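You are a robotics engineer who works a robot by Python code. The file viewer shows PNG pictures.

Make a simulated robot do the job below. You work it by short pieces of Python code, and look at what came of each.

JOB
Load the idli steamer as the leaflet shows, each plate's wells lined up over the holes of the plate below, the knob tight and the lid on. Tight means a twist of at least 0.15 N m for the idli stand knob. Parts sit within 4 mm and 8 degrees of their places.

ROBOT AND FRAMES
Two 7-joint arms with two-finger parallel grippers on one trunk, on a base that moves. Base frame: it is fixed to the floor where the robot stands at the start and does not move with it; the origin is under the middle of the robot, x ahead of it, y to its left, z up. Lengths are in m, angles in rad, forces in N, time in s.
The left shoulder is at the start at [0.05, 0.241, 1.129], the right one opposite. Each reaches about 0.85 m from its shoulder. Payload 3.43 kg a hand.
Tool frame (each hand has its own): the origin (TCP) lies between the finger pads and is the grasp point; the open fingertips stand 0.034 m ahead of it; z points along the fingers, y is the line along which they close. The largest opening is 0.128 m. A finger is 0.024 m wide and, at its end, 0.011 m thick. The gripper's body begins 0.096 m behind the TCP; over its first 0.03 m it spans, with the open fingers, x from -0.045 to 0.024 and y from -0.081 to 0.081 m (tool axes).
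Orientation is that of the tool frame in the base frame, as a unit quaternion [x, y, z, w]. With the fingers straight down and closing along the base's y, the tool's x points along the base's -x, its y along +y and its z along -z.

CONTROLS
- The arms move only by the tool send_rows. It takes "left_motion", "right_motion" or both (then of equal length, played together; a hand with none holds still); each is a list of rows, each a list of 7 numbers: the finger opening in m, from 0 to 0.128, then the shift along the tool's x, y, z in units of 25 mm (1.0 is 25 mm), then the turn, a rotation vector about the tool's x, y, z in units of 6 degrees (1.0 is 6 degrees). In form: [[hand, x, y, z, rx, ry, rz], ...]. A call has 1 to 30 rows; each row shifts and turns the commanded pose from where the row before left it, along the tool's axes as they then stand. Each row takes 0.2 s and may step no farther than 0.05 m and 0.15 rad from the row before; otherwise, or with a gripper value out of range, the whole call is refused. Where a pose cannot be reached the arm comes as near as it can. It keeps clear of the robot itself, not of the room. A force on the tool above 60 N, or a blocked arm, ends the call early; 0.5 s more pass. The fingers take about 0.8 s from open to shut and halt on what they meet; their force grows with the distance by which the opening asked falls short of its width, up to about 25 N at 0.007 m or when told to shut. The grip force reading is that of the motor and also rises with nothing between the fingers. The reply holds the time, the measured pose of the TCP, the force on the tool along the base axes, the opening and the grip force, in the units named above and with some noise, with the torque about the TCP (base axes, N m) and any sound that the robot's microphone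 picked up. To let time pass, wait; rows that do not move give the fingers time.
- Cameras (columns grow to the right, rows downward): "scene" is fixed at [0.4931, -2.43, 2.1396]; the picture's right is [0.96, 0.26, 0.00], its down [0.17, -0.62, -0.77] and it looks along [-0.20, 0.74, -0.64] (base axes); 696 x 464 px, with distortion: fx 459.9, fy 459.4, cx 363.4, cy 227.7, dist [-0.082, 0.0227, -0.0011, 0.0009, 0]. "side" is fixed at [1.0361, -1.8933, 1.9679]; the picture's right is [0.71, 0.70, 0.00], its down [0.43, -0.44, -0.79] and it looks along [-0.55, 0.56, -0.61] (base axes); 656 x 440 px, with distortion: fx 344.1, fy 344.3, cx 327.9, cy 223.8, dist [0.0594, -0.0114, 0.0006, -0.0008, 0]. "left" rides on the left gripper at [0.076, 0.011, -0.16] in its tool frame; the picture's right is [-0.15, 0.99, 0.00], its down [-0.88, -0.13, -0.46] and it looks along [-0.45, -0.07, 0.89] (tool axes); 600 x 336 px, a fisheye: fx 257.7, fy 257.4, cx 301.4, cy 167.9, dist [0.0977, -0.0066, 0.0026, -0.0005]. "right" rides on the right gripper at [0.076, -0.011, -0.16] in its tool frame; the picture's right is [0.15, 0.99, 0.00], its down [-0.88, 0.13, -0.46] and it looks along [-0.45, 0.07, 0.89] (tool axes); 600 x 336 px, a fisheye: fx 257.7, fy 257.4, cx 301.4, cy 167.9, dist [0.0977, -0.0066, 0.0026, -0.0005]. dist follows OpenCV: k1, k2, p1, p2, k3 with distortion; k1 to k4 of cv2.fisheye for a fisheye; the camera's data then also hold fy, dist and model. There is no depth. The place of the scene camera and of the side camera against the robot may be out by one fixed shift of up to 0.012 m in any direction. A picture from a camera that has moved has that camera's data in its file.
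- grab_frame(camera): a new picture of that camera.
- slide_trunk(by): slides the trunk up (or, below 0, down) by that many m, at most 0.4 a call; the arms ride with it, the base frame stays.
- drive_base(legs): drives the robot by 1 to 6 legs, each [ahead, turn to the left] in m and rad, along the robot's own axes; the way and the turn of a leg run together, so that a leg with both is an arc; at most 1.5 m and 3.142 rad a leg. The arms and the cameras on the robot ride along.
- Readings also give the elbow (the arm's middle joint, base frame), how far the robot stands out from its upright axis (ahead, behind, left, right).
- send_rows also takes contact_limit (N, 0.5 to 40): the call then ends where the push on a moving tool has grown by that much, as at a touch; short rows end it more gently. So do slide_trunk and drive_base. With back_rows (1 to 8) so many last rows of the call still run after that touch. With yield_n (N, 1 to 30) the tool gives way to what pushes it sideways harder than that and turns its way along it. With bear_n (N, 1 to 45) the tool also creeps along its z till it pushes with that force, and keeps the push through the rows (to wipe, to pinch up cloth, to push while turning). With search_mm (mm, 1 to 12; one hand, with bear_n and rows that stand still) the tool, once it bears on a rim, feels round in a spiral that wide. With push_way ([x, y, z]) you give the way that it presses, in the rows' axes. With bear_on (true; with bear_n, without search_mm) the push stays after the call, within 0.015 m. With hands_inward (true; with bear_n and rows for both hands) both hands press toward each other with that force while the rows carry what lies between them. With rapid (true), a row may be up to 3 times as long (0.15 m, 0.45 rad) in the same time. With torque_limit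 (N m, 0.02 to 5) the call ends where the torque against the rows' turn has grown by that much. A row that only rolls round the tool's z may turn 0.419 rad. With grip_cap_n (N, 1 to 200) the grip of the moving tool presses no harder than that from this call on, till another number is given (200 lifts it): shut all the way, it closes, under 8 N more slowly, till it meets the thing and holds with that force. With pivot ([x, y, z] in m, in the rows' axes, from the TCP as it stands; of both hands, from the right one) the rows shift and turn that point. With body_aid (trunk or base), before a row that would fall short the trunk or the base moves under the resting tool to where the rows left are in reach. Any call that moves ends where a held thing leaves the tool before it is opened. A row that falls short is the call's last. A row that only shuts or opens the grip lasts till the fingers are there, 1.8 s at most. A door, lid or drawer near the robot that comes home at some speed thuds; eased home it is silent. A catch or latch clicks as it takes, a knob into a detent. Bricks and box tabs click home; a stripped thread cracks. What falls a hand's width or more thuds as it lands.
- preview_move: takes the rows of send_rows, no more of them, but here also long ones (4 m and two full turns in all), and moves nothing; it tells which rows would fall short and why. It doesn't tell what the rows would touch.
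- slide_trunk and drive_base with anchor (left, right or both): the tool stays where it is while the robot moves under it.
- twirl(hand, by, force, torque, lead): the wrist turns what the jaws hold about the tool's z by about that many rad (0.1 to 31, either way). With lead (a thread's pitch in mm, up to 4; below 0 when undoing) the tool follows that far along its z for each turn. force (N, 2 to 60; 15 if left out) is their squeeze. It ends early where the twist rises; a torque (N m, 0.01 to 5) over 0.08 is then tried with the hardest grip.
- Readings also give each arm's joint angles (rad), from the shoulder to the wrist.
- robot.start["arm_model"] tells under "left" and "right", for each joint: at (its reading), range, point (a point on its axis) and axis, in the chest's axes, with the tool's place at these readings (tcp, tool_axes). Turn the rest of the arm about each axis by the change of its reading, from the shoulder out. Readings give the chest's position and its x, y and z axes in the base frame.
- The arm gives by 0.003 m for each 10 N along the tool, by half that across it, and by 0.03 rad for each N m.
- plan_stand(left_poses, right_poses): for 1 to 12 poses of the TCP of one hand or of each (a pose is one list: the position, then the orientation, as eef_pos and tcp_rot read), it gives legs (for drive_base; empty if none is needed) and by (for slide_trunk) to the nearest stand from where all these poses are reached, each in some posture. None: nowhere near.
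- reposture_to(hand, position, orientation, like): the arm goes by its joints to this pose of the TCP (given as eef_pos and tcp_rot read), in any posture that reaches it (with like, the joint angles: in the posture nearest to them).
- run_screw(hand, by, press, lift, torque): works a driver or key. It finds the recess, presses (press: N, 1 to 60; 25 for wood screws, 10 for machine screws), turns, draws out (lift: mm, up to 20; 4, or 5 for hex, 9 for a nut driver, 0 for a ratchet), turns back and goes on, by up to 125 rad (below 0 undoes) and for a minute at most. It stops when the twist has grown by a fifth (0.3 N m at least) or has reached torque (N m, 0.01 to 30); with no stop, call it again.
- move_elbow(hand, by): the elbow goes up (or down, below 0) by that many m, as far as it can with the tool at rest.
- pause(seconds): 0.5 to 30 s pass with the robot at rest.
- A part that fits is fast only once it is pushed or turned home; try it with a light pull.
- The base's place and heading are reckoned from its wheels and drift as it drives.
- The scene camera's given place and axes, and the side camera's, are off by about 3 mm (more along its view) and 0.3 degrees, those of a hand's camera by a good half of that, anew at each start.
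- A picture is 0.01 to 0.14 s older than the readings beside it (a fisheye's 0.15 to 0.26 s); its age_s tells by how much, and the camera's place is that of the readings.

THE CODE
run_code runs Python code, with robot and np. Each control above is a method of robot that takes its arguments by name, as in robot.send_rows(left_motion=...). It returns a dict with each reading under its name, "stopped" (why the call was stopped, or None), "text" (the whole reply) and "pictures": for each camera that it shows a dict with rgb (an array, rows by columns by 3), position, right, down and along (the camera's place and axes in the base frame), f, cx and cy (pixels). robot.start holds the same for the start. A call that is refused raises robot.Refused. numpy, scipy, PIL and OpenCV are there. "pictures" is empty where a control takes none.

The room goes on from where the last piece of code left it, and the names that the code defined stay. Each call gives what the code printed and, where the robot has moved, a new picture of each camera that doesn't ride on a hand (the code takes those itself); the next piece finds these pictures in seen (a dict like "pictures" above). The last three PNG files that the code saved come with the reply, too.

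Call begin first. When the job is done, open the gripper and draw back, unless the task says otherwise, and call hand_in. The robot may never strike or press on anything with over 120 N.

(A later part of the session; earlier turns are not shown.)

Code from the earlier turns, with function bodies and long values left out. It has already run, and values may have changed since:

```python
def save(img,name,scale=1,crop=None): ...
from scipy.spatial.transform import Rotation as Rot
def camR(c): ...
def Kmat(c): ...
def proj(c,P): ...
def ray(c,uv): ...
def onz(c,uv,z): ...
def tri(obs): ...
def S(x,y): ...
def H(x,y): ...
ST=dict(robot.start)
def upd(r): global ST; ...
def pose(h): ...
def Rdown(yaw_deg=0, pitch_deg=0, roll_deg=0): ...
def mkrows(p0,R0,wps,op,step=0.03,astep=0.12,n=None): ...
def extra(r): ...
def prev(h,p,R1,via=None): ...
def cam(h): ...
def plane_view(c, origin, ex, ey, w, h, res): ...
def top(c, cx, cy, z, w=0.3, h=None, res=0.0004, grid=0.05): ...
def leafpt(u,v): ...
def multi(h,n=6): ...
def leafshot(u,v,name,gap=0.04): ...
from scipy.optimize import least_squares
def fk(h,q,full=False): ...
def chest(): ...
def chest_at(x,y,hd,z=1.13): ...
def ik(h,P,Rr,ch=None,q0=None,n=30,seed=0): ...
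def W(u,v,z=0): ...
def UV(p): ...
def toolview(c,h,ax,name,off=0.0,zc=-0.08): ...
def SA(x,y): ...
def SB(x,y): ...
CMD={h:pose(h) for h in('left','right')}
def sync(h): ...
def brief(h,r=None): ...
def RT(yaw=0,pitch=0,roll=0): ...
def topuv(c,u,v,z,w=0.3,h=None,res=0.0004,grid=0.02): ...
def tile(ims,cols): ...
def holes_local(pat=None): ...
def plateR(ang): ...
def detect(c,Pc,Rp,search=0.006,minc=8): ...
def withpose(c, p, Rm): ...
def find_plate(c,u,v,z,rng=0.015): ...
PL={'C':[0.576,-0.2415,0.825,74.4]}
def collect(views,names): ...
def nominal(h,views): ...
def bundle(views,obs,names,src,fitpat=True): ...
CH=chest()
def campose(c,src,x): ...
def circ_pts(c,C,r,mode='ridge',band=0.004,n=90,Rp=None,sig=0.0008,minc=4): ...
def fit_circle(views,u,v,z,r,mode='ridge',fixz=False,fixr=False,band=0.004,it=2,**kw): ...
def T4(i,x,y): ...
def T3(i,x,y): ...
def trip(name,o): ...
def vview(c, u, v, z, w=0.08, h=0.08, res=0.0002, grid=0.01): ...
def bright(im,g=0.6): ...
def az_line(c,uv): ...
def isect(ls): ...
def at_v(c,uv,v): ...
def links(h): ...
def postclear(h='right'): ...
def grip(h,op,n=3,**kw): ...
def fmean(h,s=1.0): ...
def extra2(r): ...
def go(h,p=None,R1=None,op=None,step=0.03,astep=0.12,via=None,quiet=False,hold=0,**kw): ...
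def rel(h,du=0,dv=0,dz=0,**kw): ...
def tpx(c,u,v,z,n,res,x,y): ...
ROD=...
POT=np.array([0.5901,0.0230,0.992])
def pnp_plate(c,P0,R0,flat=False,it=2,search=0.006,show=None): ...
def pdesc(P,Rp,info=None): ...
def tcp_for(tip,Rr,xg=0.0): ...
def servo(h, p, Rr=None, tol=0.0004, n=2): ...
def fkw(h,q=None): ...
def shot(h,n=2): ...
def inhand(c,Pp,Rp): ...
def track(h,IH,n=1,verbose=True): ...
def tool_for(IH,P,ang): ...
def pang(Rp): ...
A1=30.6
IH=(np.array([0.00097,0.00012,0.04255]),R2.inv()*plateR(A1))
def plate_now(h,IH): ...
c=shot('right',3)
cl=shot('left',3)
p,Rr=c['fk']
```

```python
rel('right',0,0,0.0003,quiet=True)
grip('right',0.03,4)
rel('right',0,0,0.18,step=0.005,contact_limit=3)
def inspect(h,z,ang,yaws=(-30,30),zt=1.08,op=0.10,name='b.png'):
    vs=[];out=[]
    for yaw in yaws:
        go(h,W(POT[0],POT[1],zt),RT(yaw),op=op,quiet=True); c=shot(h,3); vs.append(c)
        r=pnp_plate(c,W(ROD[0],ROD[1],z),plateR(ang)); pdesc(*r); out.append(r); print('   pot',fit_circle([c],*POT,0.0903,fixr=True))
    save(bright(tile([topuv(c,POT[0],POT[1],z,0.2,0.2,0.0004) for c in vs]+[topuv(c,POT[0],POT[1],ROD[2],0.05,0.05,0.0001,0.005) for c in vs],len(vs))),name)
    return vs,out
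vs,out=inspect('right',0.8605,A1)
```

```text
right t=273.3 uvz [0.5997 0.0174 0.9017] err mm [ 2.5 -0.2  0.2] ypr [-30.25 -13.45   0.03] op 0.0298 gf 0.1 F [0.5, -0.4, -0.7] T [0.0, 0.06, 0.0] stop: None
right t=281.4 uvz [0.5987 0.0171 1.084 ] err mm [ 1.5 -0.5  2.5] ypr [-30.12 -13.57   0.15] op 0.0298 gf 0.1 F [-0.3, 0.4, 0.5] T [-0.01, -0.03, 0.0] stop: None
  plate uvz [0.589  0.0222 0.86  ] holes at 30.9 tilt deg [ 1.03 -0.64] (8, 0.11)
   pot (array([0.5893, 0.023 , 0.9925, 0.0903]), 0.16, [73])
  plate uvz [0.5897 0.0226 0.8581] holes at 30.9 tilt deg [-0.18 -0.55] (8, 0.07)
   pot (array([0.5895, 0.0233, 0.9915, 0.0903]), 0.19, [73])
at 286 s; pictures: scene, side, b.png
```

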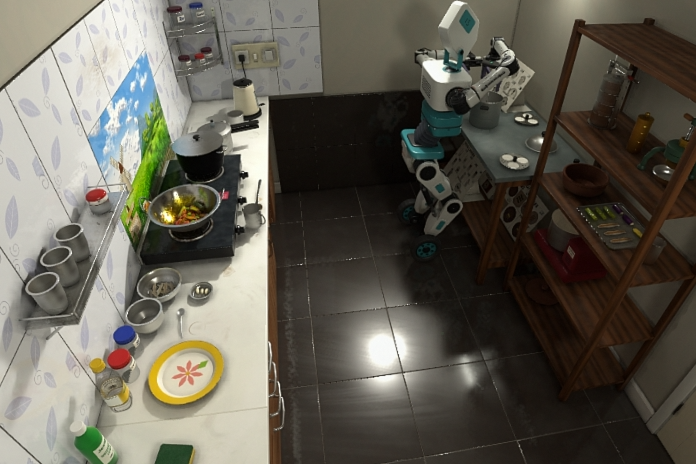

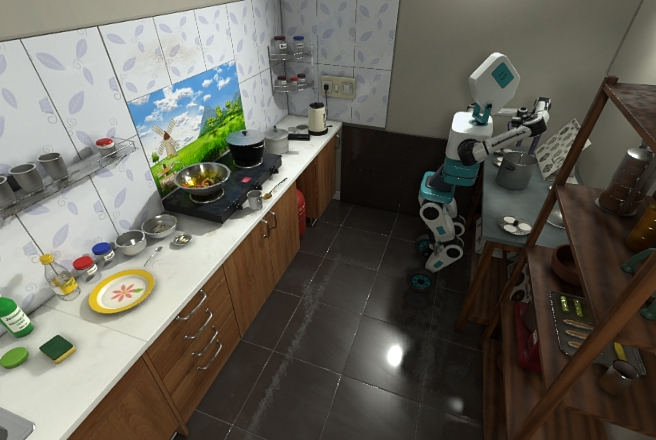

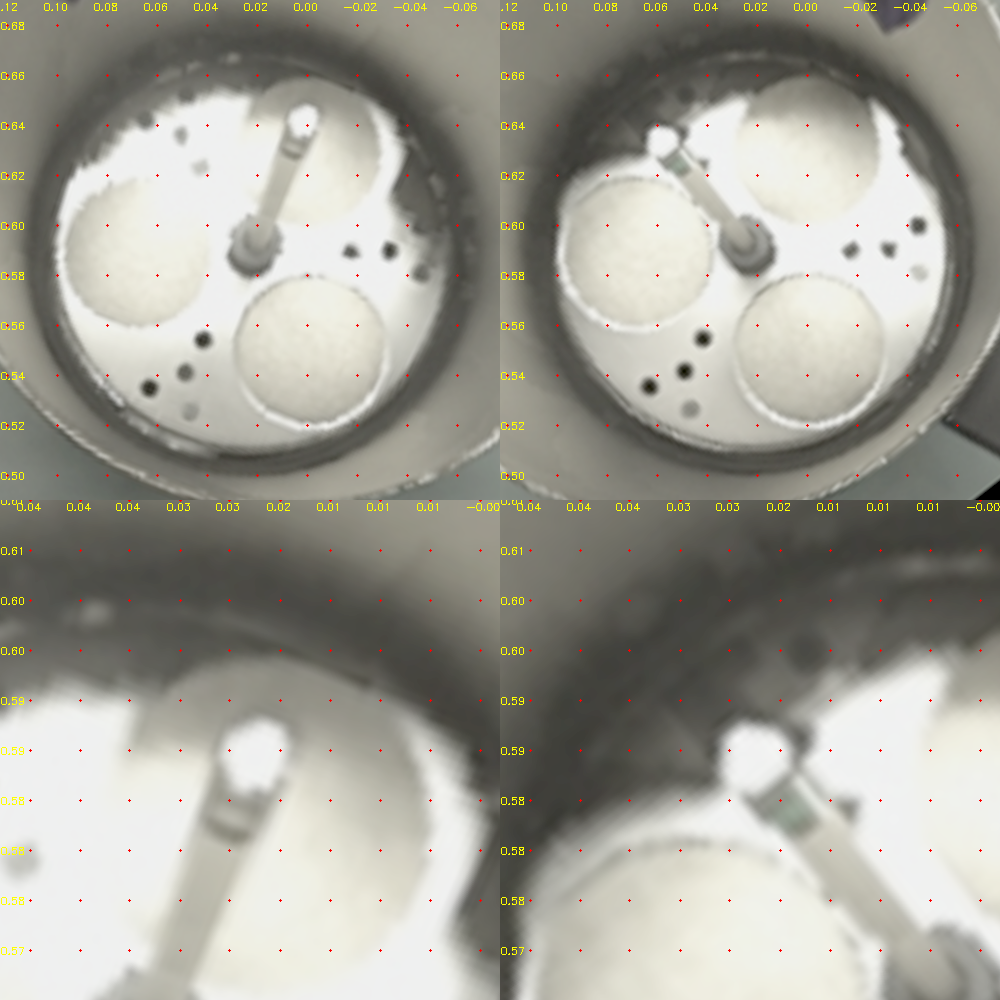

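```python
ROD=np.array([0.5894,0.0229,1.0235]); A1=30.8; A2=A1+60
def pick(h,name,yaw,pitch=-13,depth=0.018,xg=0.002,via=None):
    u,v,z,a=PL[name]; Rg=RT(yaw,pitch)
    pg=tcp_for(W(u,v,0.8583-depth),Rg,xg)
    go(h,pg+W(0,0,0.06),Rg,op=0.10,via=via); c=shot(h,2); Pp,Rp,info=pnp_plate(c,W(u,v,z),plateR(a),flat=True); pdesc(Pp,Rp,info)
    bo=fit_circle([c],u,v,UV(Pp)[2]+0.0248,0.0049,'up',band=0.002,n=24,sig=0.0006,fixz=True); print('  bore',bo,links(h))
    q=UV(Pp); assert np.hypot(q[0]-u,q[1]-v)<0.004 and abs(q[2]-0.834)<0.004
    pg=tcp_for(W(q[0],q[1],0.8583-depth),Rg,xg)
    go(h,pg+W(0,0,0.03),op=0.036,quiet=True,hold=2)
    r=go(h,pg,step=0.005,contact_limit=4,hold=2); assert not r['stopped']; servo(h,pg)
    grip(h,0.0,5); c1=shot(h,2); Pp,Rp,info=pnp_plate(c1,Pp,Rp); pdesc(Pp,Rp,info); IH=inhand(c1,Pp,Rp)
    rel(h,0,0,0.005,step=0.001,quiet=True); print(fmean(h)); c,Pp,Rp,IH=track(h,IH,2)
    assert ST[h+'_opening']>0.018
    rel(h,0,0,0.012,step=0.004,quiet=True); c,Pp,Rp,IH=track(h,IH,3); save(c,'a.png',2)
    return IH
IH=pick('right','D',-2.3,via=[(W(0.58,-0.2,1.08),RT(0,0))])
p0,R0=tool_for(IH,W(0.58,-0.44,0.93),58.3); p1,R1=tool_for(IH,W(0.58,-0.20,1.06),75); p2,R2=tool_for(IH,W(ROD[0],ROD[1],1.06),A2)
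prev('right',p2,R2,via=[(p0,R0),(p1,R1)])
```

```text
right t=289.8 uvz [ 0.5913 -0.4552  0.9348] err mm [0.2 0.3 1.8] ypr [ -2.22 -13.01  -0.12] op 0.0997 gf 0.1 F [0.6, -0.6, -0.1] T [0.0, -0.02, 0.01] stop: None
  plate uvz [ 0.5805 -0.4546  0.8329] holes at 58.3 tilt deg [-0.  0.] (11, 0.07)
  bore (array([ 0.5813, -0.4542,  0.8577,  0.0056]), 0.13, [16]) [array([ 0.2787, -0.3306,  1.1282]), array([ 0.3895, -0.6171,  1.1745]), array([ 0.6439, -0.4572,  1.1638])]
right t=293.3 uvz [ 0.5909 -0.4555  0.8742] err mm [ 0.8 -0.5  1.2] ypr [ -2.23 -13.15  -0.21] op 0.0355 gf 0.0 F [0.2, -0.2, 0.0] T [-0.01, -0.01, -0.03] stop: None
  fk err mm [0.36 0.6  0.89]
right t=296.3 uvz [ 0.5901 -0.4552  0.8723] err mm [ 1.6 -0.6  0.5] ypr [ -2.22 -13.12  -0.1 ] op 0.0207 gf 24.6 F [0.4, -0.6, 0.5] T [-0.01, 0.01, 0.04] stop: None
  plate uvz [ 0.5804 -0.4543  0.8323] holes at 58.1 tilt deg [-1.31  0.13] (9, 0.58)
(array([-0.13, -0.04, -1.81]), array([ 0.  ,  0.  , -0.02]))
  plate uvz [ 0.5792 -0.4544  0.8373] holes at 58.2 tilt deg [-1.52  0.14] (9, 0.56)
     in hand [ 0.2896  0.0683 40.9334] moved mm [ 0.07 -0.05 -0.02] deg [-0.01 -0.17  0.02] op 0.0207
  plate uvz [ 0.5798 -0.4544  0.8493] holes at 58.2 tilt deg [-1.17  0.24] (8, 0.63)
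     in hand [ 0.207   0.1194 41.0222] moved mm [-0.08  0.05  0.09] deg [ 0.01  0.33 -0.04] op 0.0207
right hand would fall short: row 15 (row 15: the arm would meet the robot's body; short by 0.017 m and 0.017 rad; the last pose is in reach with the trunk moved by 0.05 m; with body_aid the robot looks for a place from which the rows are in reach)
at 301 s; pictures: scene, side, a.png
```

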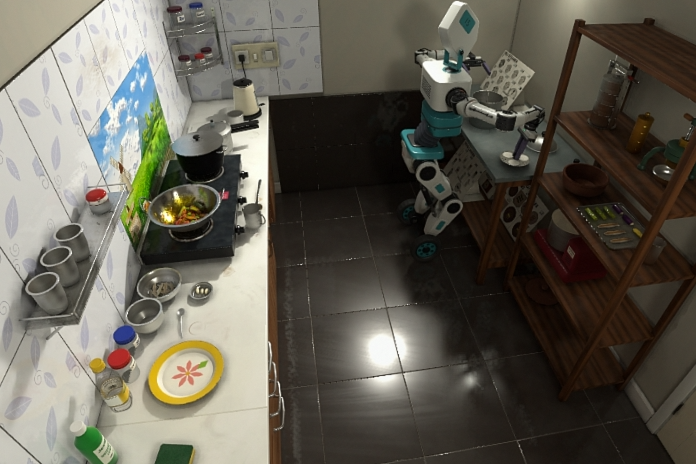

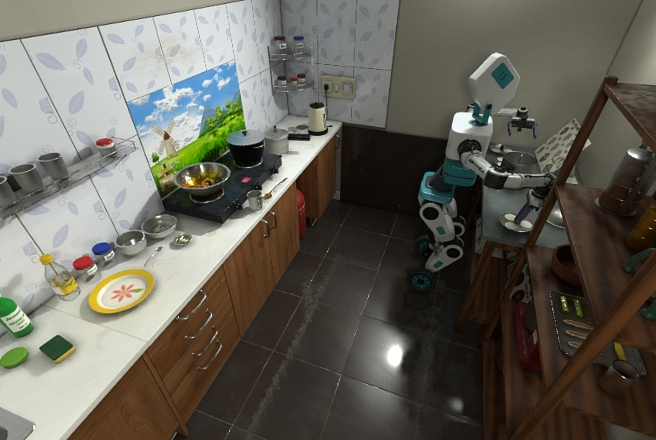

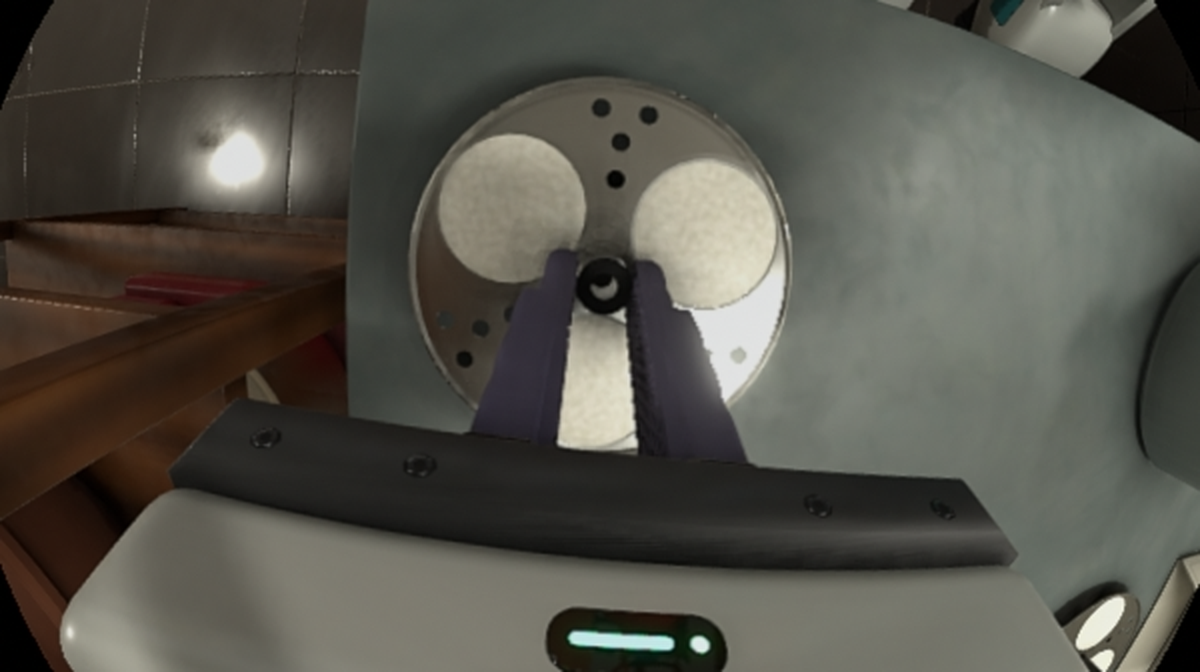

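```python
def pnp_plate(c,P0,R0,flat=False,it=2,search=0.006,skip=()):
    P,Rp=np.array(P0,float),R0; hl=holes_local()
    for k in range(it):
        d=detect(c,P,Rp,search if k==0 else 0.003); ids=[i for i in d if i not in skip]
        while True:
            if len(ids)<4: print('few holes',len(ids)); return P,Rp,None
            uv=np.array([d[i] for i in ids])
            def res(x): return np.r_[(proj(c,P+x[:3]+(Rot.from_rotvec(x[3:])*Rp).apply(hl[ids]))-uv).ravel(),x[3:5]*(1e4 if flat else 5.0)]
            s=least_squares(res,np.zeros(6),x_scale=[.001]*3+[.01]*3,loss='soft_l1',f_scale=0.15)
            e=np.linalg.norm(s.fun[:-2].reshape(-1,2),axis=1)
            if e.max()>0.35 and len(ids)>5: ids.pop(int(e.argmax()))
            else: break
        P=P+s.x[:3]; Rp=Rot.from_rotvec(s.x[3:])*Rp
    return P,Rp,(ids,round(float(np.sqrt(np.mean(s.fun[:-2]**2))),2))
c,Pp,Rp,IH=track('right',IH,3); c,Pp,Rp,IH=track('right',IH,3)
p0,R0=tool_for(IH,W(0.58,-0.42,0.93),58.3); p1,R1=tool_for(IH,W(0.60,-0.20,1.06),10); p2,R2=tool_for(IH,W(ROD[0],ROD[1],1.06),A2-120); p3,_=tool_for(IH,W(ROD[0],ROD[1],0.885),A2-120)
prev('right',p3,R2,via=[(p0,R0),(p1,R1),(p2,R2)])
for p_ in(p2,p3):
    for o in ik('right',p_,R2,q0=np.array([2.192,-0.077,-1.738,1.192,2.454,-1.573,2.7]),n=1): print(np.round(o[1],2))
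```

```text
plate uvz [ 0.5802 -0.4537  0.8498] holes at 58.3 tilt deg [-0.88  0.16] ([2, 4, 5, 6, 7, 9, 10], 0.07)
     in hand [ 0.1231  0.1859 41.0402] moved mm [-0.08  0.07  0.02] deg [ 0.07  0.32 -0.05] op 0.0207
  plate uvz [ 0.5805 -0.4541  0.8498] holes at 58.3 tilt deg [-0.91  0.28] ([2, 4, 5, 6, 7, 9, 10], 0.07)
     in hand [ 0.1282  0.1947 40.9961] moved mm [ 0.01  0.01 -0.04] deg [ 0.03  0.04 -0.  ] op 0.0207
every row is in reach
[ 2.25  0.09 -1.69  1.54  2.29 -1.31  2.96]
[ 2.16 -0.02 -2.06  1.75  2.18 -0.81  3.  ]
at 302 s; pictures: scene, side
```

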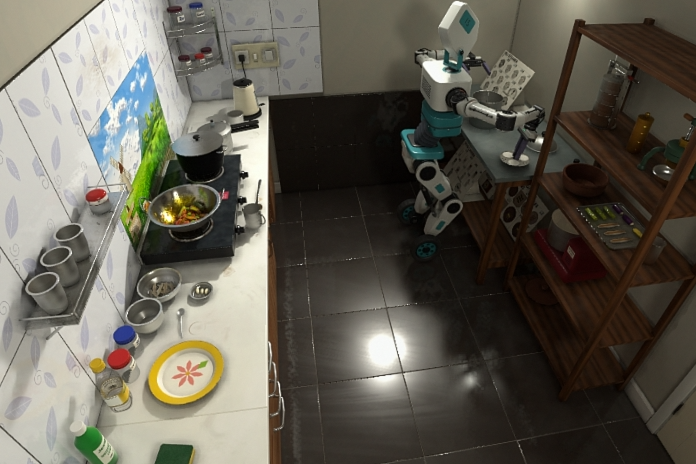

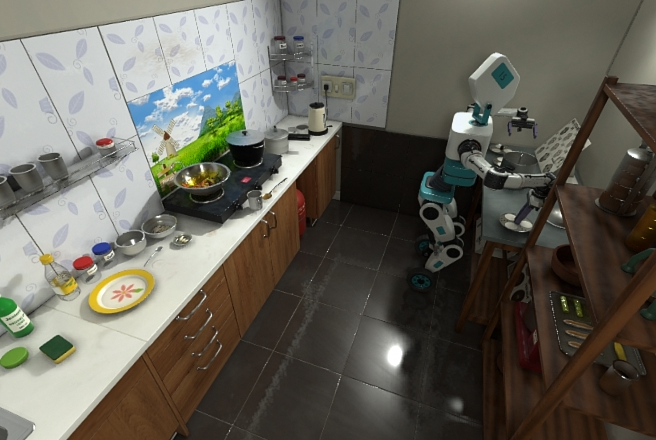

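```python
def setdown(h,zmax=0.03,step=0.0015):
    r=rel(h,0,0,-zmax,step=step,contact_limit=2)
    if not r['stopped']: print('NO CONTACT'); return False
    for i in range(6):
        F,T=fmean(h,0.6); print('   ',F,T,UV(fkw(h)[0]))
        if F[2]>-0.8: return True
        rel(h,0,0,-0.0004,quiet=True,hold=2)
    return False
IHl=(IH[0],Rot.from_rotvec([0,np.radians(0.5),0])*IH[1])
p0,R0=tool_for(IHl,W(0.58,-0.26,0.865),A2); go('right',p0,R0,step=0.012,astep=0.06)
c,Pp,Rp,IH=track('right',IH,2)
rel('right',0,0,-0.022,step=0.005)
if setdown('right',0.02):
    grip('right',0.04,4); rel('right',0,0,0.05,step=0.01)
    c=shot('right'); Pp,Rp,info=pnp_plate(c,W(0.58,-0.26,0.8335),plateR(A2),flat=True); pdesc(Pp,Rp,info)
    q=UV(Pp); PL['D']=[q[0],q[1],0.8335,pang(Rp)-120]
    IH=pick('right','D',PL['D'][3]-0.6)
```

```text
right t=306.0 uvz [ 0.5903 -0.2554  0.9059] err mm [1.8 0.  1.1] ypr [ 30.11 -13.56   0.29] op 0.0207 gf 25.0 F [-0.2, -0.3, -2.1] T [0.03, -0.02, -0.02] stop: None
  plate uvz [ 0.5802 -0.2593  0.8633] holes at 90.8 tilt deg [-1.15 -0.81] ([2, 4, 5, 6, 7, 9, 10], 0.09)
     in hand [ 0.1652  0.074  41.0429] moved mm [ 0.04 -0.12  0.05] deg [ 0.04 -0.88  0.23] op 0.0207
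right t=307.9 uvz [ 0.589  -0.2556  0.8825] err mm [ 0.5 -0.2 -0.3] ypr [ 30.63 -13.46   0.3 ] op 0.0207 gf 25.0 F [-0.8, 0.5, -2.0] T [-0.01, 0.0, -0.01] stop: None
   > stopped in row 9 (right hand): the force on the tool changed by as much as was asked; the commanded pose now lies on the row's line, as far along as the tool got
right t=310.3 uvz [ 0.5896 -0.2554  0.8735] err mm [ 1.1 -0.   0.6] ypr [ 30.63 -13.46   0.3 ] op 0.0207 gf 24.9 F [0.3, 0.0, -1.0] T [0.0, 0.01, 0.01] stop: stopped in row 9 (right hand): the force on the tool changed by as much as was asked; the commanded pose now lies on the row's line, as far along as the tool got
    [-0.05 -0.24 -1.65] [ 0.028 -0.035 -0.01 ] [ 0.5889 -0.2568  0.8723]
    [ 0.05 -0.19 -1.24] [ 0.073 -0.033  0.01 ] [ 0.5884 -0.2562  0.8722]
    [ 0.31 -0.05 -1.97] [ 0.019 -0.031  0.01 ] [ 0.5884 -0.2562  0.8722]
    [-0.38 -0.63 -0.05] [ 0.03 -0.08 -0.04] [ 0.5888 -0.2558  0.8715]
right t=316.2 uvz [ 0.5884 -0.2547  0.8736] err mm [-0.1  0.7  1.9] ypr [ 30.45 -13.4    0.12] op 0.0394 gf 0.1 F [-0.8, 0.9, 2.3] T [0.02, -0.03, 0.03] stop: None
right t=317.7 uvz [ 0.5902 -0.2557  0.9215] err mm [ 1.7 -0.3 -0.2] ypr [ 30.45 -13.4    0.12] op 0.0397 gf 0.1 F [0.2, -0.6, 0.0] T [-0.02, 0.02, 0.01] stop: None
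  plate uvz [ 0.5805 -0.2609  0.8321] holes at 90.7 tilt deg [-0. -0.] ([4, 5, 6, 7, 11], 0.03)
right t=320.4 uvz [ 0.5899 -0.265   0.9339] err mm [1.1 0.6 0.9] ypr [-29.55 -13.23   0.12] op 0.0996 gf 0.1 F [-0.5, 0.3, 0.1] T [0.01, -0.01, 0.0] stop: None
  plate uvz [ 0.5804 -0.2601  0.8327] holes at 90.8 tilt deg [-0. -0.] ([0, 1, 2, 3, 5, 6, 7, 8, 9, 10, 11], 0.09)
  bore (array([ 0.5808, -0.2602,  0.8575,  0.005 ]), 0.13, [13]) [array([ 0.2787, -0.3306,  1.1282]), array([ 0.4854, -0.5473,  1.2108]), array([ 0.6365, -0.2924,  1.16  ])]
right t=323.9 uvz [ 0.5901 -0.2651  0.8741] err mm [ 1.4 -0.3  1.1] ypr [-29.67 -13.23   0.11] op 0.0363 gf 0.0 F [-0.9, -0.7, -0.4] T [0.0, -0.01, 0.02] stop: None
  fk err mm [-0.04 -0.02  0.12]
right t=327.1 uvz [ 0.5883 -0.265   0.8762] err mm [ 0.7 -0.1  0.7] ypr [-29.68 -13.22  -0.01] op 0.0197 gf 25.1 F [0.1, 0.1, 0.7] T [-0.04, -0.01, 0.01] stop: None
  plate uvz [ 0.581  -0.2599  0.8296] holes at 91.0 tilt deg [-0.54 -0.19] ([0, 1, 2, 4, 5, 6, 7, 8, 9, 10, 11], 0.09)
(array([ 0.04,  0.02, -1.67]), array([-0.012, -0.05 ,  0.01 ]))
  plate uvz [ 0.5798 -0.2608  0.8336] holes at 91.1 tilt deg [-0.19 -0.08] ([0, 1, 2, 4, 5, 6, 7, 8, 9, 10, 11], 0.09)
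     in hand [-1.2014  0.051  44.0351] moved mm [ 0.03 -0.   -0.04] deg [ 0.12  0.22 -0.01] op 0.0197
  plate uvz [ 0.5807 -0.2606  0.8471] holes at 91.0 tilt deg [0.33 0.52] ([0, 1, 2, 4, 5, 6, 7, 8, 9, 10], 0.08)
     in hand [-0.9902  0.0875 43.4257] moved mm [ 0.21  0.04 -0.61] deg [0.89 0.16 0.26] op 0.0197
at 332 s; pictures: scene, side, a.png
```

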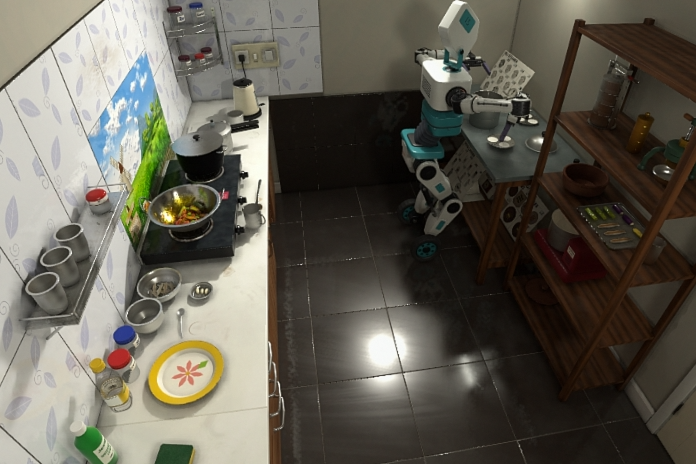

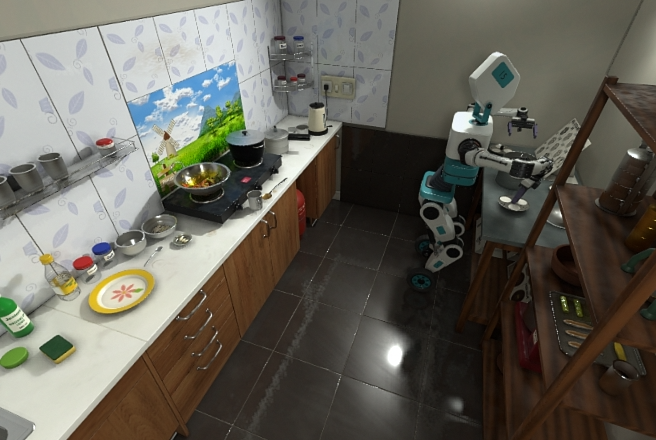

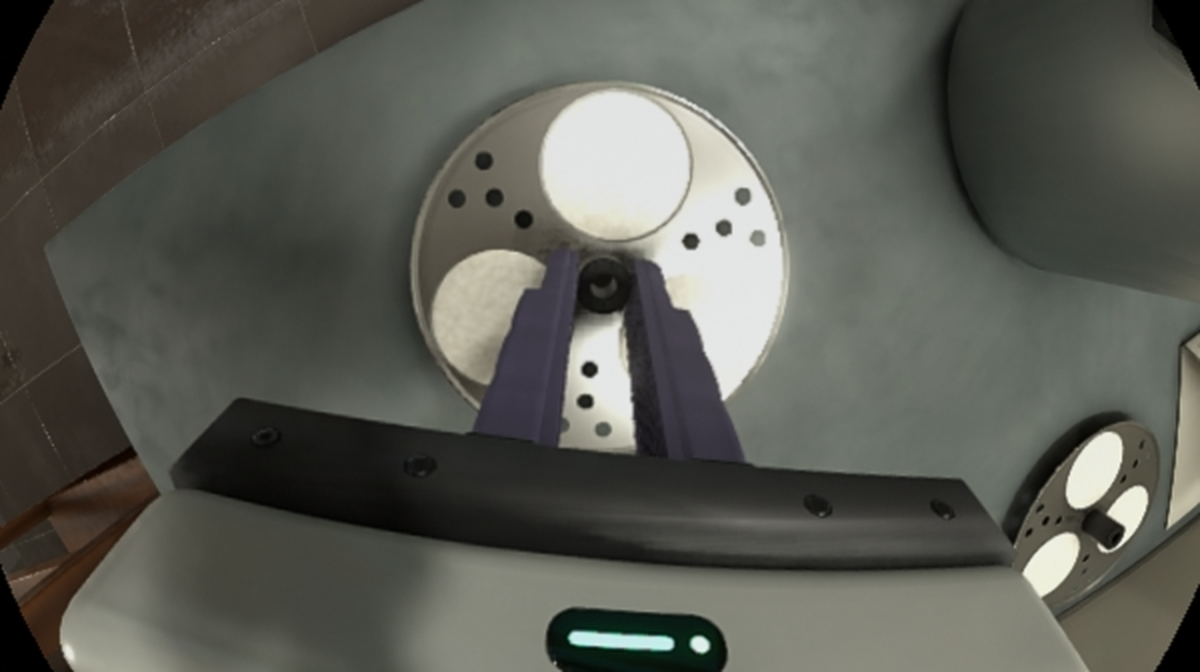

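```python
print(ST['chest position'],ST['trunk travel left (down, up)'],UV(fkw('right')[0]),UV(pose('right')[0]),UV(CMD['right'][0]))
for i in range(5):
    rel('right',0.006*(-1)**i,0,0.002,quiet=True,hold=2)
    print(ST['chest position'],ST['trunk travel left (down, up)'],np.round(UV(fkw('right')[0]-CMD['right'][0])*1000,1),np.round(UV(pose('right')[0]-CMD['right'][0])*1000,1), 'left',np.round(UV(fkw('left')[0]-CMD['left'][0])*1000,1),np.round(UV(pose('left')[0]-CMD['left'][0])*1000,1))
c,Pp,Rp,IH=track('right',IH,3)
```

```text
[0.2459, 0.0151, 1.135] [-0.303, 0.098] [ 0.5884 -0.2652  0.8896] [ 0.5884 -0.2652  0.8938] [ 0.5876 -0.265   0.8925]
[0.2459, 0.0151, 1.135] [-0.303, 0.098] [ 0.2 -0.5 -3.1] [ 2.3 -0.2  0.2] left [-0.3  0.3 -6.3] [-0.8  0.8 -2.6]
[0.2459, 0.0152, 1.135] [-0.303, 0.098] [ 1.3 -0.7 -3.4] [1.5 0.1 0.5] left [-0.3  0.3 -6.3] [-0.8  0.9 -2.7]
[0.2459, 0.0151, 1.135] [-0.303, 0.098] [ 2.  -0.1 -3. ] [ 1.3 -0.1  1.5] left [-0.3  0.3 -6.3] [-0.8  0.9 -2.6]
[0.2459, 0.0151, 1.135] [-0.303, 0.098] [ 1.5 -0.9 -2.4] [ 2.  -0.8  1. ] left [-0.3  0.3 -6.3] [-0.8  0.9 -2.6]
[0.2459, 0.0151, 1.135] [-0.303, 0.098] [ 1.3 -0.8 -3.1] [ 1.4 -1.4 -0.9] left [-0.3  0.3 -6.3] [-0.8  0.9 -2.6]
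  plate uvz [ 0.5876 -0.2615  0.8562] holes at 91.1 tilt deg [-0.46 -0.21] ([0, 1, 2, 4, 5, 6, 7, 8, 9, 10, 11], 0.11)
     in hand [-1.1382  0.0367 43.948 ] moved mm [-0.15 -0.05  0.52] deg [-0.99 -0.24 -0.34] op 0.0197
at 336 s; pictures: scene, side
```

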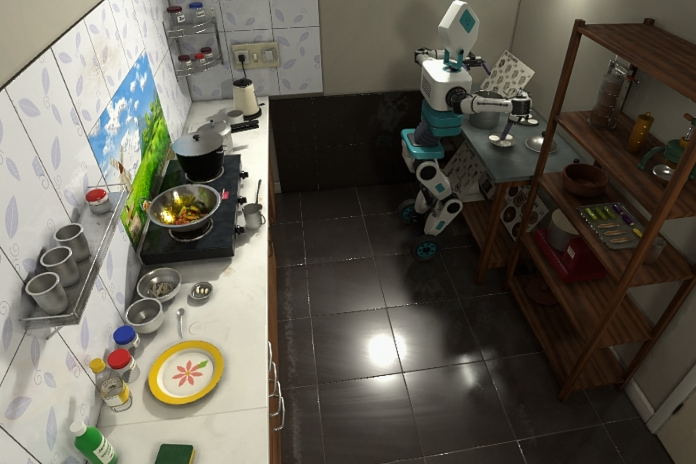

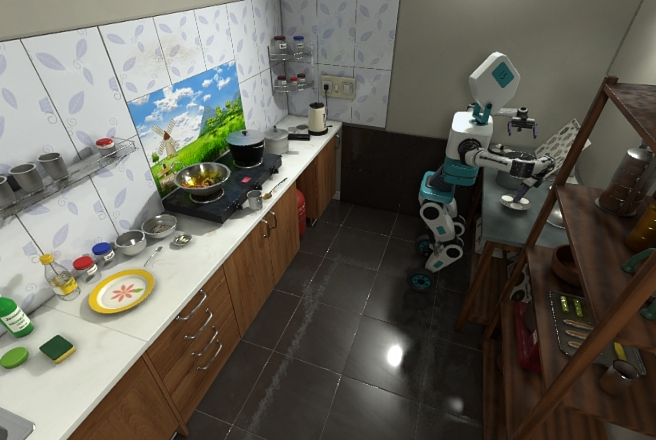

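```python
def fkw(h,q=None):
    pp,Rm=fk(h,q if q is not None else ST[h+'_joint angles']); c0=CH[0].copy(); c0[2]=ST['chest position'][2]
    return CH[1]@pp+c0,Rot.from_matrix(CH[1]@Rm)
ROD[2]=1.025; POT[2]=0.995
def over_rod(h,IH,ang,side,vias):
    for (u,v,z,a) in vias:
        p_,R_=tool_for(IH,W(u,v,z),a); r=go(h,p_,R_,step=0.012,astep=0.06); assert not r['stopped'] and ST[h+'_opening']>0.018
    p_,R_=tool_for(IH,W(ROD[0],ROD[1],1.062),ang); r=go(h,p_,R_,step=0.014,astep=0.06); assert not r['stopped']
    p_,R_=tool_for(IH,W(ROD[0],ROD[1],1.037),ang); r=go(h,p_,step=0.004,contact_limit=2,hold=2); assert not r['stopped']
    servo(h,p_,n=2)
    look(h,IH,side)
def look(h,IH,side):
    c,Pp,Rp,_=track(h,IH,3); pdesc(*plate_now(h,IH)); pz=UV(plate_now(h,IH)[0])[2]
    print('   pot',fit_circle([c],*POT,0.0903,fixr=True,fixz=True))
    save(bright(tile([topuv(c,ROD[0],ROD[1],z,0.04,0.04,0.0001,0.005) for z in(ROD[2],pz+0.025)]+[topuv(c,POT[0],POT[1],POT[2],0.28,0.28,0.0007,0)],3)),'a.png')
    if side: save(bright(vview(shot(side,3),ROD[0],ROD[1],1.02,0.22,0.1,0.0002)),'b.png')
over_rod('right',IH,A2-120,'left',[(0.59,-0.22,1.062,A2-120)])
```

```text
right t=339.8 uvz [ 0.5986 -0.2235  1.1054] err mm [0.6 0.9 0.4] ypr [-29.83 -13.67  -0.28] op 0.0197 gf 25.0 F [0.4, 0.5, -2.0] T [0.0, -0.02, 0.03] stop: None
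right t=343.8 uvz [0.5968 0.0209 1.1049] err mm [-0.7  2.4 -0.1] ypr [-29.81 -13.67  -0.16] op 0.0197 gf 24.9 F [0.2, -1.0, -1.6] T [0.01, -0.01, 0.01] stop: None
right t=345.7 uvz [0.5973 0.0179 1.0811] err mm [-0.1 -0.6  1.1] ypr [-29.81 -13.67  -0.16] op 0.0197 gf 24.7 F [-0.7, -0.1, -1.9] T [0.0, -0.05, 0.02] stop: None
  fk err mm [ 0.24 -0.56 -0.13]
  plate uvz [0.5892 0.0236 1.0372] holes at 90.9 tilt deg [ 0.38 -0.13] ([2, 5, 6, 7, 9, 10, 11], 0.12)
     in hand [-1.1609  0.0713 43.9223] moved mm [-0.02  0.03 -0.03] deg [0.25 0.26 0.16] op 0.0197
  plate uvz [0.5891 0.0236 1.0372] holes at 91.0 tilt deg [ 0.02 -0.24] None
   pot (array([0.5882, 0.0209, 0.995 , 0.0903]), 0.81, [42])
at 348 s; pictures: scene, side, a.png, b.png
```

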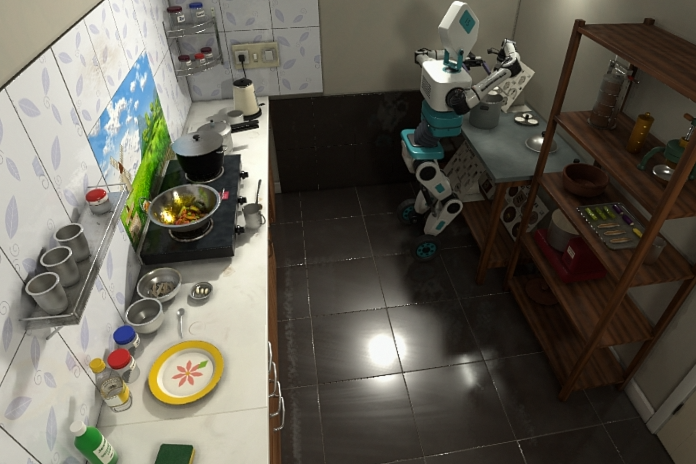

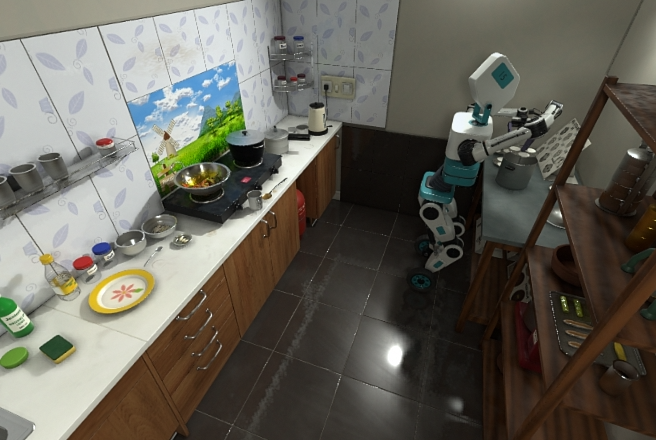

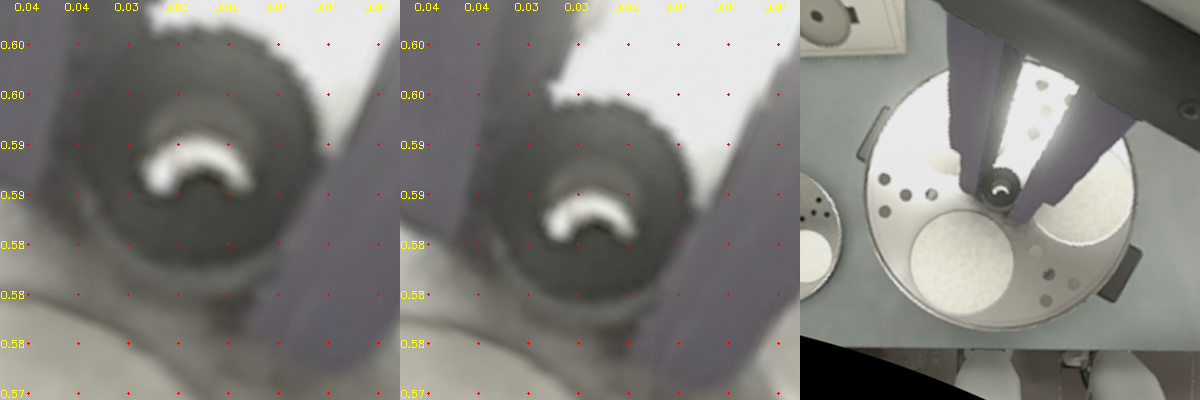

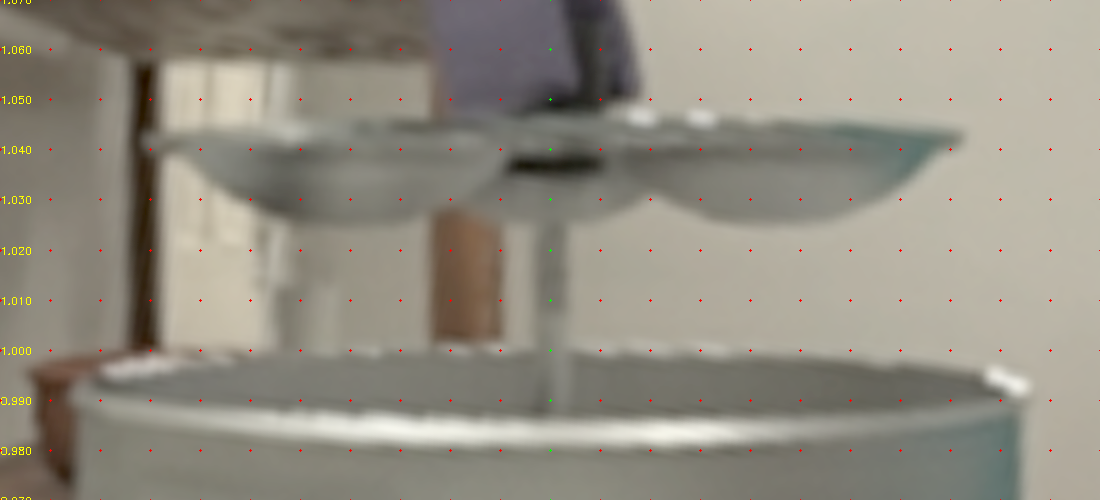

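```python
def lower_on(h,IH,zseat):
    r=rel(h,0,0,-0.036,step=0.0015,contact_limit=2); pdesc(*plate_now(h,IH))
    if r['stopped']: return False
    z=UV(plate_now(h,IH)[0])[2]
    if z-zseat-0.012>0.003:
        r=rel(h,0,0,-(z-zseat-0.012),step=0.004,contact_limit=2); pdesc(*plate_now(h,IH))
        if r['stopped']: return False
    e=UV(plate_now(h,IH)[0])[:2]-POT[:2]; print('  off centre mm',e*1000)
    if np.linalg.norm(e)>0.001: rel(h,-e[0]*0.6,-e[1]*0.6,0,quiet=True,hold=1)
    ok=setdown(h,0.024); pdesc(*plate_now(h,IH)); return ok
POT[:2]=[0.5897,0.0230]
rel('right',0.0005,-0.0006,0,quiet=True)
ok=lower_on('right',IH,0.890); print(ok)
c,Pp,Rp,_=track('right',IH,3); save(c,'a.png',2)
```

```text
right t=353.8 uvz [0.5967 0.0199 1.0438] err mm [-0.8  1.6 -0.4] ypr [-29.81 -13.67  -0.16] op 0.0197 gf 24.8 F [1.0, 0.2, -1.8] T [0.03, -0.07, -0.04] stop: None
  plate uvz [0.588  0.0232 1.0021] holes at 91.0 tilt deg [-0.03 -0.26] None
right t=359.4 uvz [0.5949 0.0184 0.945 ] err mm [-2.6  0.1  0.9] ypr [-29.8  -13.57  -0.04] op 0.0197 gf 24.7 F [-0.7, 0.3, -1.8] T [0.0, -0.02, 0.0] stop: None
  plate uvz [0.5878 0.0226 0.9035] holes at 91.1 tilt deg [-0.02 -0.26] None
  off centre mm [-1.9342 -0.3658]
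   > stopped in row 10 (right hand): the force on the tool changed by as much as was asked; the commanded pose now lies on the row's line, as far along as the tool got
right t=362.3 uvz [0.5958 0.0191 0.9352] err mm [-2.8  0.6 -0.1] ypr [-29.92 -13.56  -0.06] op 0.0197 gf 24.7 F [-0.5, 0.5, -2.3] T [0.03, -0.03, -0.02] stop: stopped in row 10 (right hand): the force on the tool changed by as much as was asked; the commanded pose now lies on the row's line, as far along as the tool got
    [ 0.02 -0.43 -1.75] [-0.031 -0.019 -0.01 ] [0.5969 0.0183 0.9353]
    [ 0.23  0.34 -1.62] [ 0.008  0.018 -0.01 ] [0.5969 0.0183 0.9353]
    [-0.11 -0.12 -0.07] [-0.012 -0.027  0.02 ] [0.5969 0.0187 0.9348]
  plate uvz [0.5888 0.0233 0.8918] holes at 91.1 tilt deg [ 0.01 -0.26] None
True
  plate uvz [0.5886 0.0228 0.8919] holes at 91.5 tilt deg [-0.99  0.47] ([1, 4, 5, 6, 7, 8, 9, 11], 0.12)
     in hand [-1.3087  0.0913 43.7245] moved mm [-0.17  0.05 -0.22] deg [ 0.2  -1.26 -0.39] op 0.0197
at 366 s; pictures: scene, side, a.png
```

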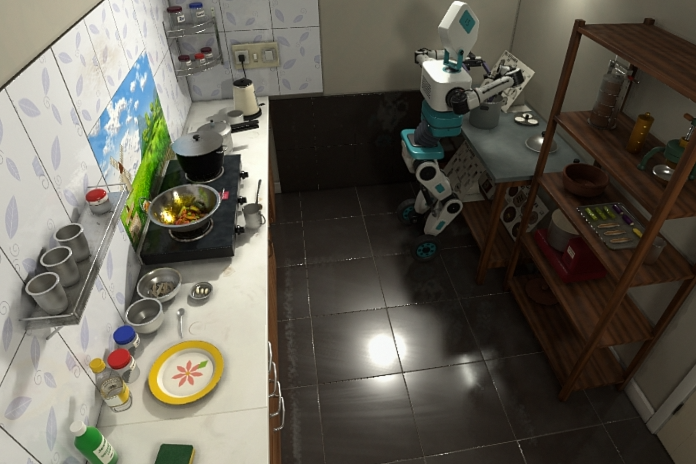

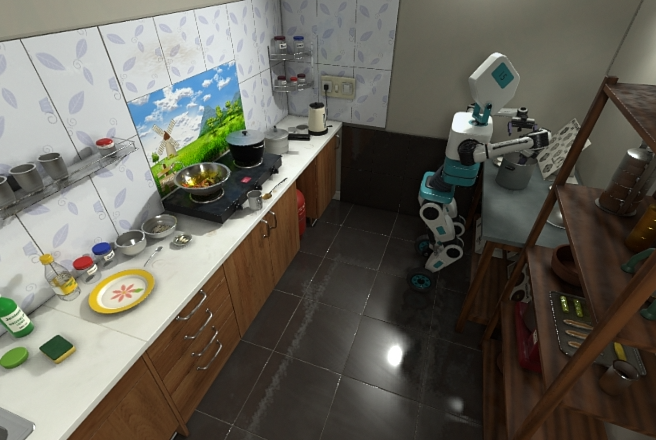

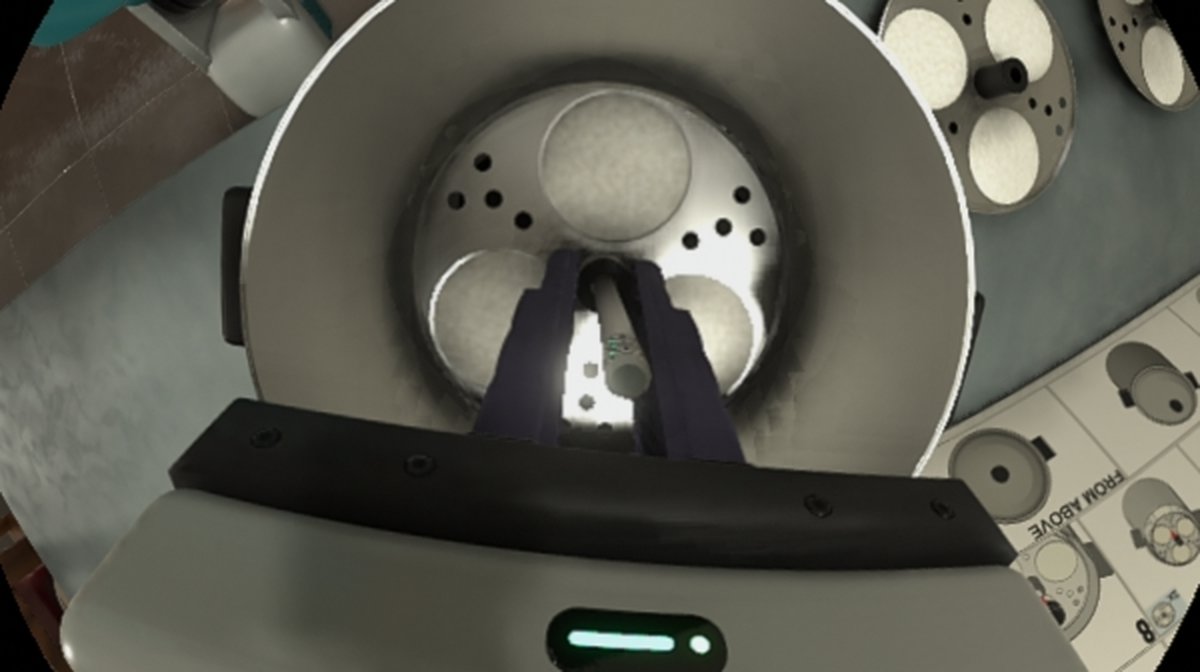

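```python
grip('right',0.032,4)
rel('right',0,0,0.15,step=0.006,contact_limit=3)
vs,out=inspect('right',0.8915,A2)
go('right',W(0.68,-0.10,1.09),RT(30,20)); c=shot('right',3)
b=find_plate(c,0.87,0.016,0.8335,0.02); print(b); Pp,Rp,info=pnp_plate(c,W(b[1],b[2],0.8335),plateR(b[3]),flat=True); pdesc(Pp,Rp,info)
q=UV(Pp); PL['E']=[q[0],q[1],0.8335,pang(Rp)%120]; save(c,'a.png',2)
```

```text
right t=367.2 uvz [0.5963 0.018  0.9328] err mm [-2.3 -0.5 -1.7] ypr [-29.92 -13.56  -0.06] op 0.0316 gf 0.0 F [0.7, -1.0, 0.2] T [0.01, -0.01, 0.01] stop: None
right t=373.6 uvz [0.5966 0.0202 1.0829] err mm [-2.   1.6 -1.6] ypr [-29.68 -13.57  -0.03] op 0.0316 gf 0.1 F [0.0, 0.6, 0.3] T [-0.01, -0.01, 0.04] stop: None
  plate uvz [0.5889 0.0221 0.8903] holes at 91.7 tilt deg [-0.45 -0.23] ([0, 1, 2, 3, 4, 5, 6, 7, 9], 0.05)
   pot (array([0.5897, 0.0228, 0.9931, 0.0903]), 0.17, [77])
  plate uvz [0.5892 0.0225 0.8908] holes at 91.6 tilt deg [-1.6   0.21] ([0, 1, 3, 4, 5, 6, 7, 8, 9], 0.04)
   pot (array([0.5898, 0.0229, 0.9938, 0.0903]), 0.21, [77])
right t=379.6 uvz [ 0.6785 -0.097   1.0868] err mm [-1.5  3.  -3.2] ypr [30.27 19.94  0.16] op 0.1 gf 0.1 F [-0.1, -0.4, -0.5] T [0.03, 0.01, -0.01] stop: None
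(np.float32(140.83629), np.float64(0.874), np.float64(0.009000000000000001), np.float64(0.0))
  plate uvz [0.8743 0.011  0.833 ] holes at 118.8 tilt deg [-0. -0.] ([0, 1, 2, 3, 4, 5, 6, 7, 8, 9, 10, 11], 0.07)
at 380 s; pictures: scene, side, b.png, a.png
```

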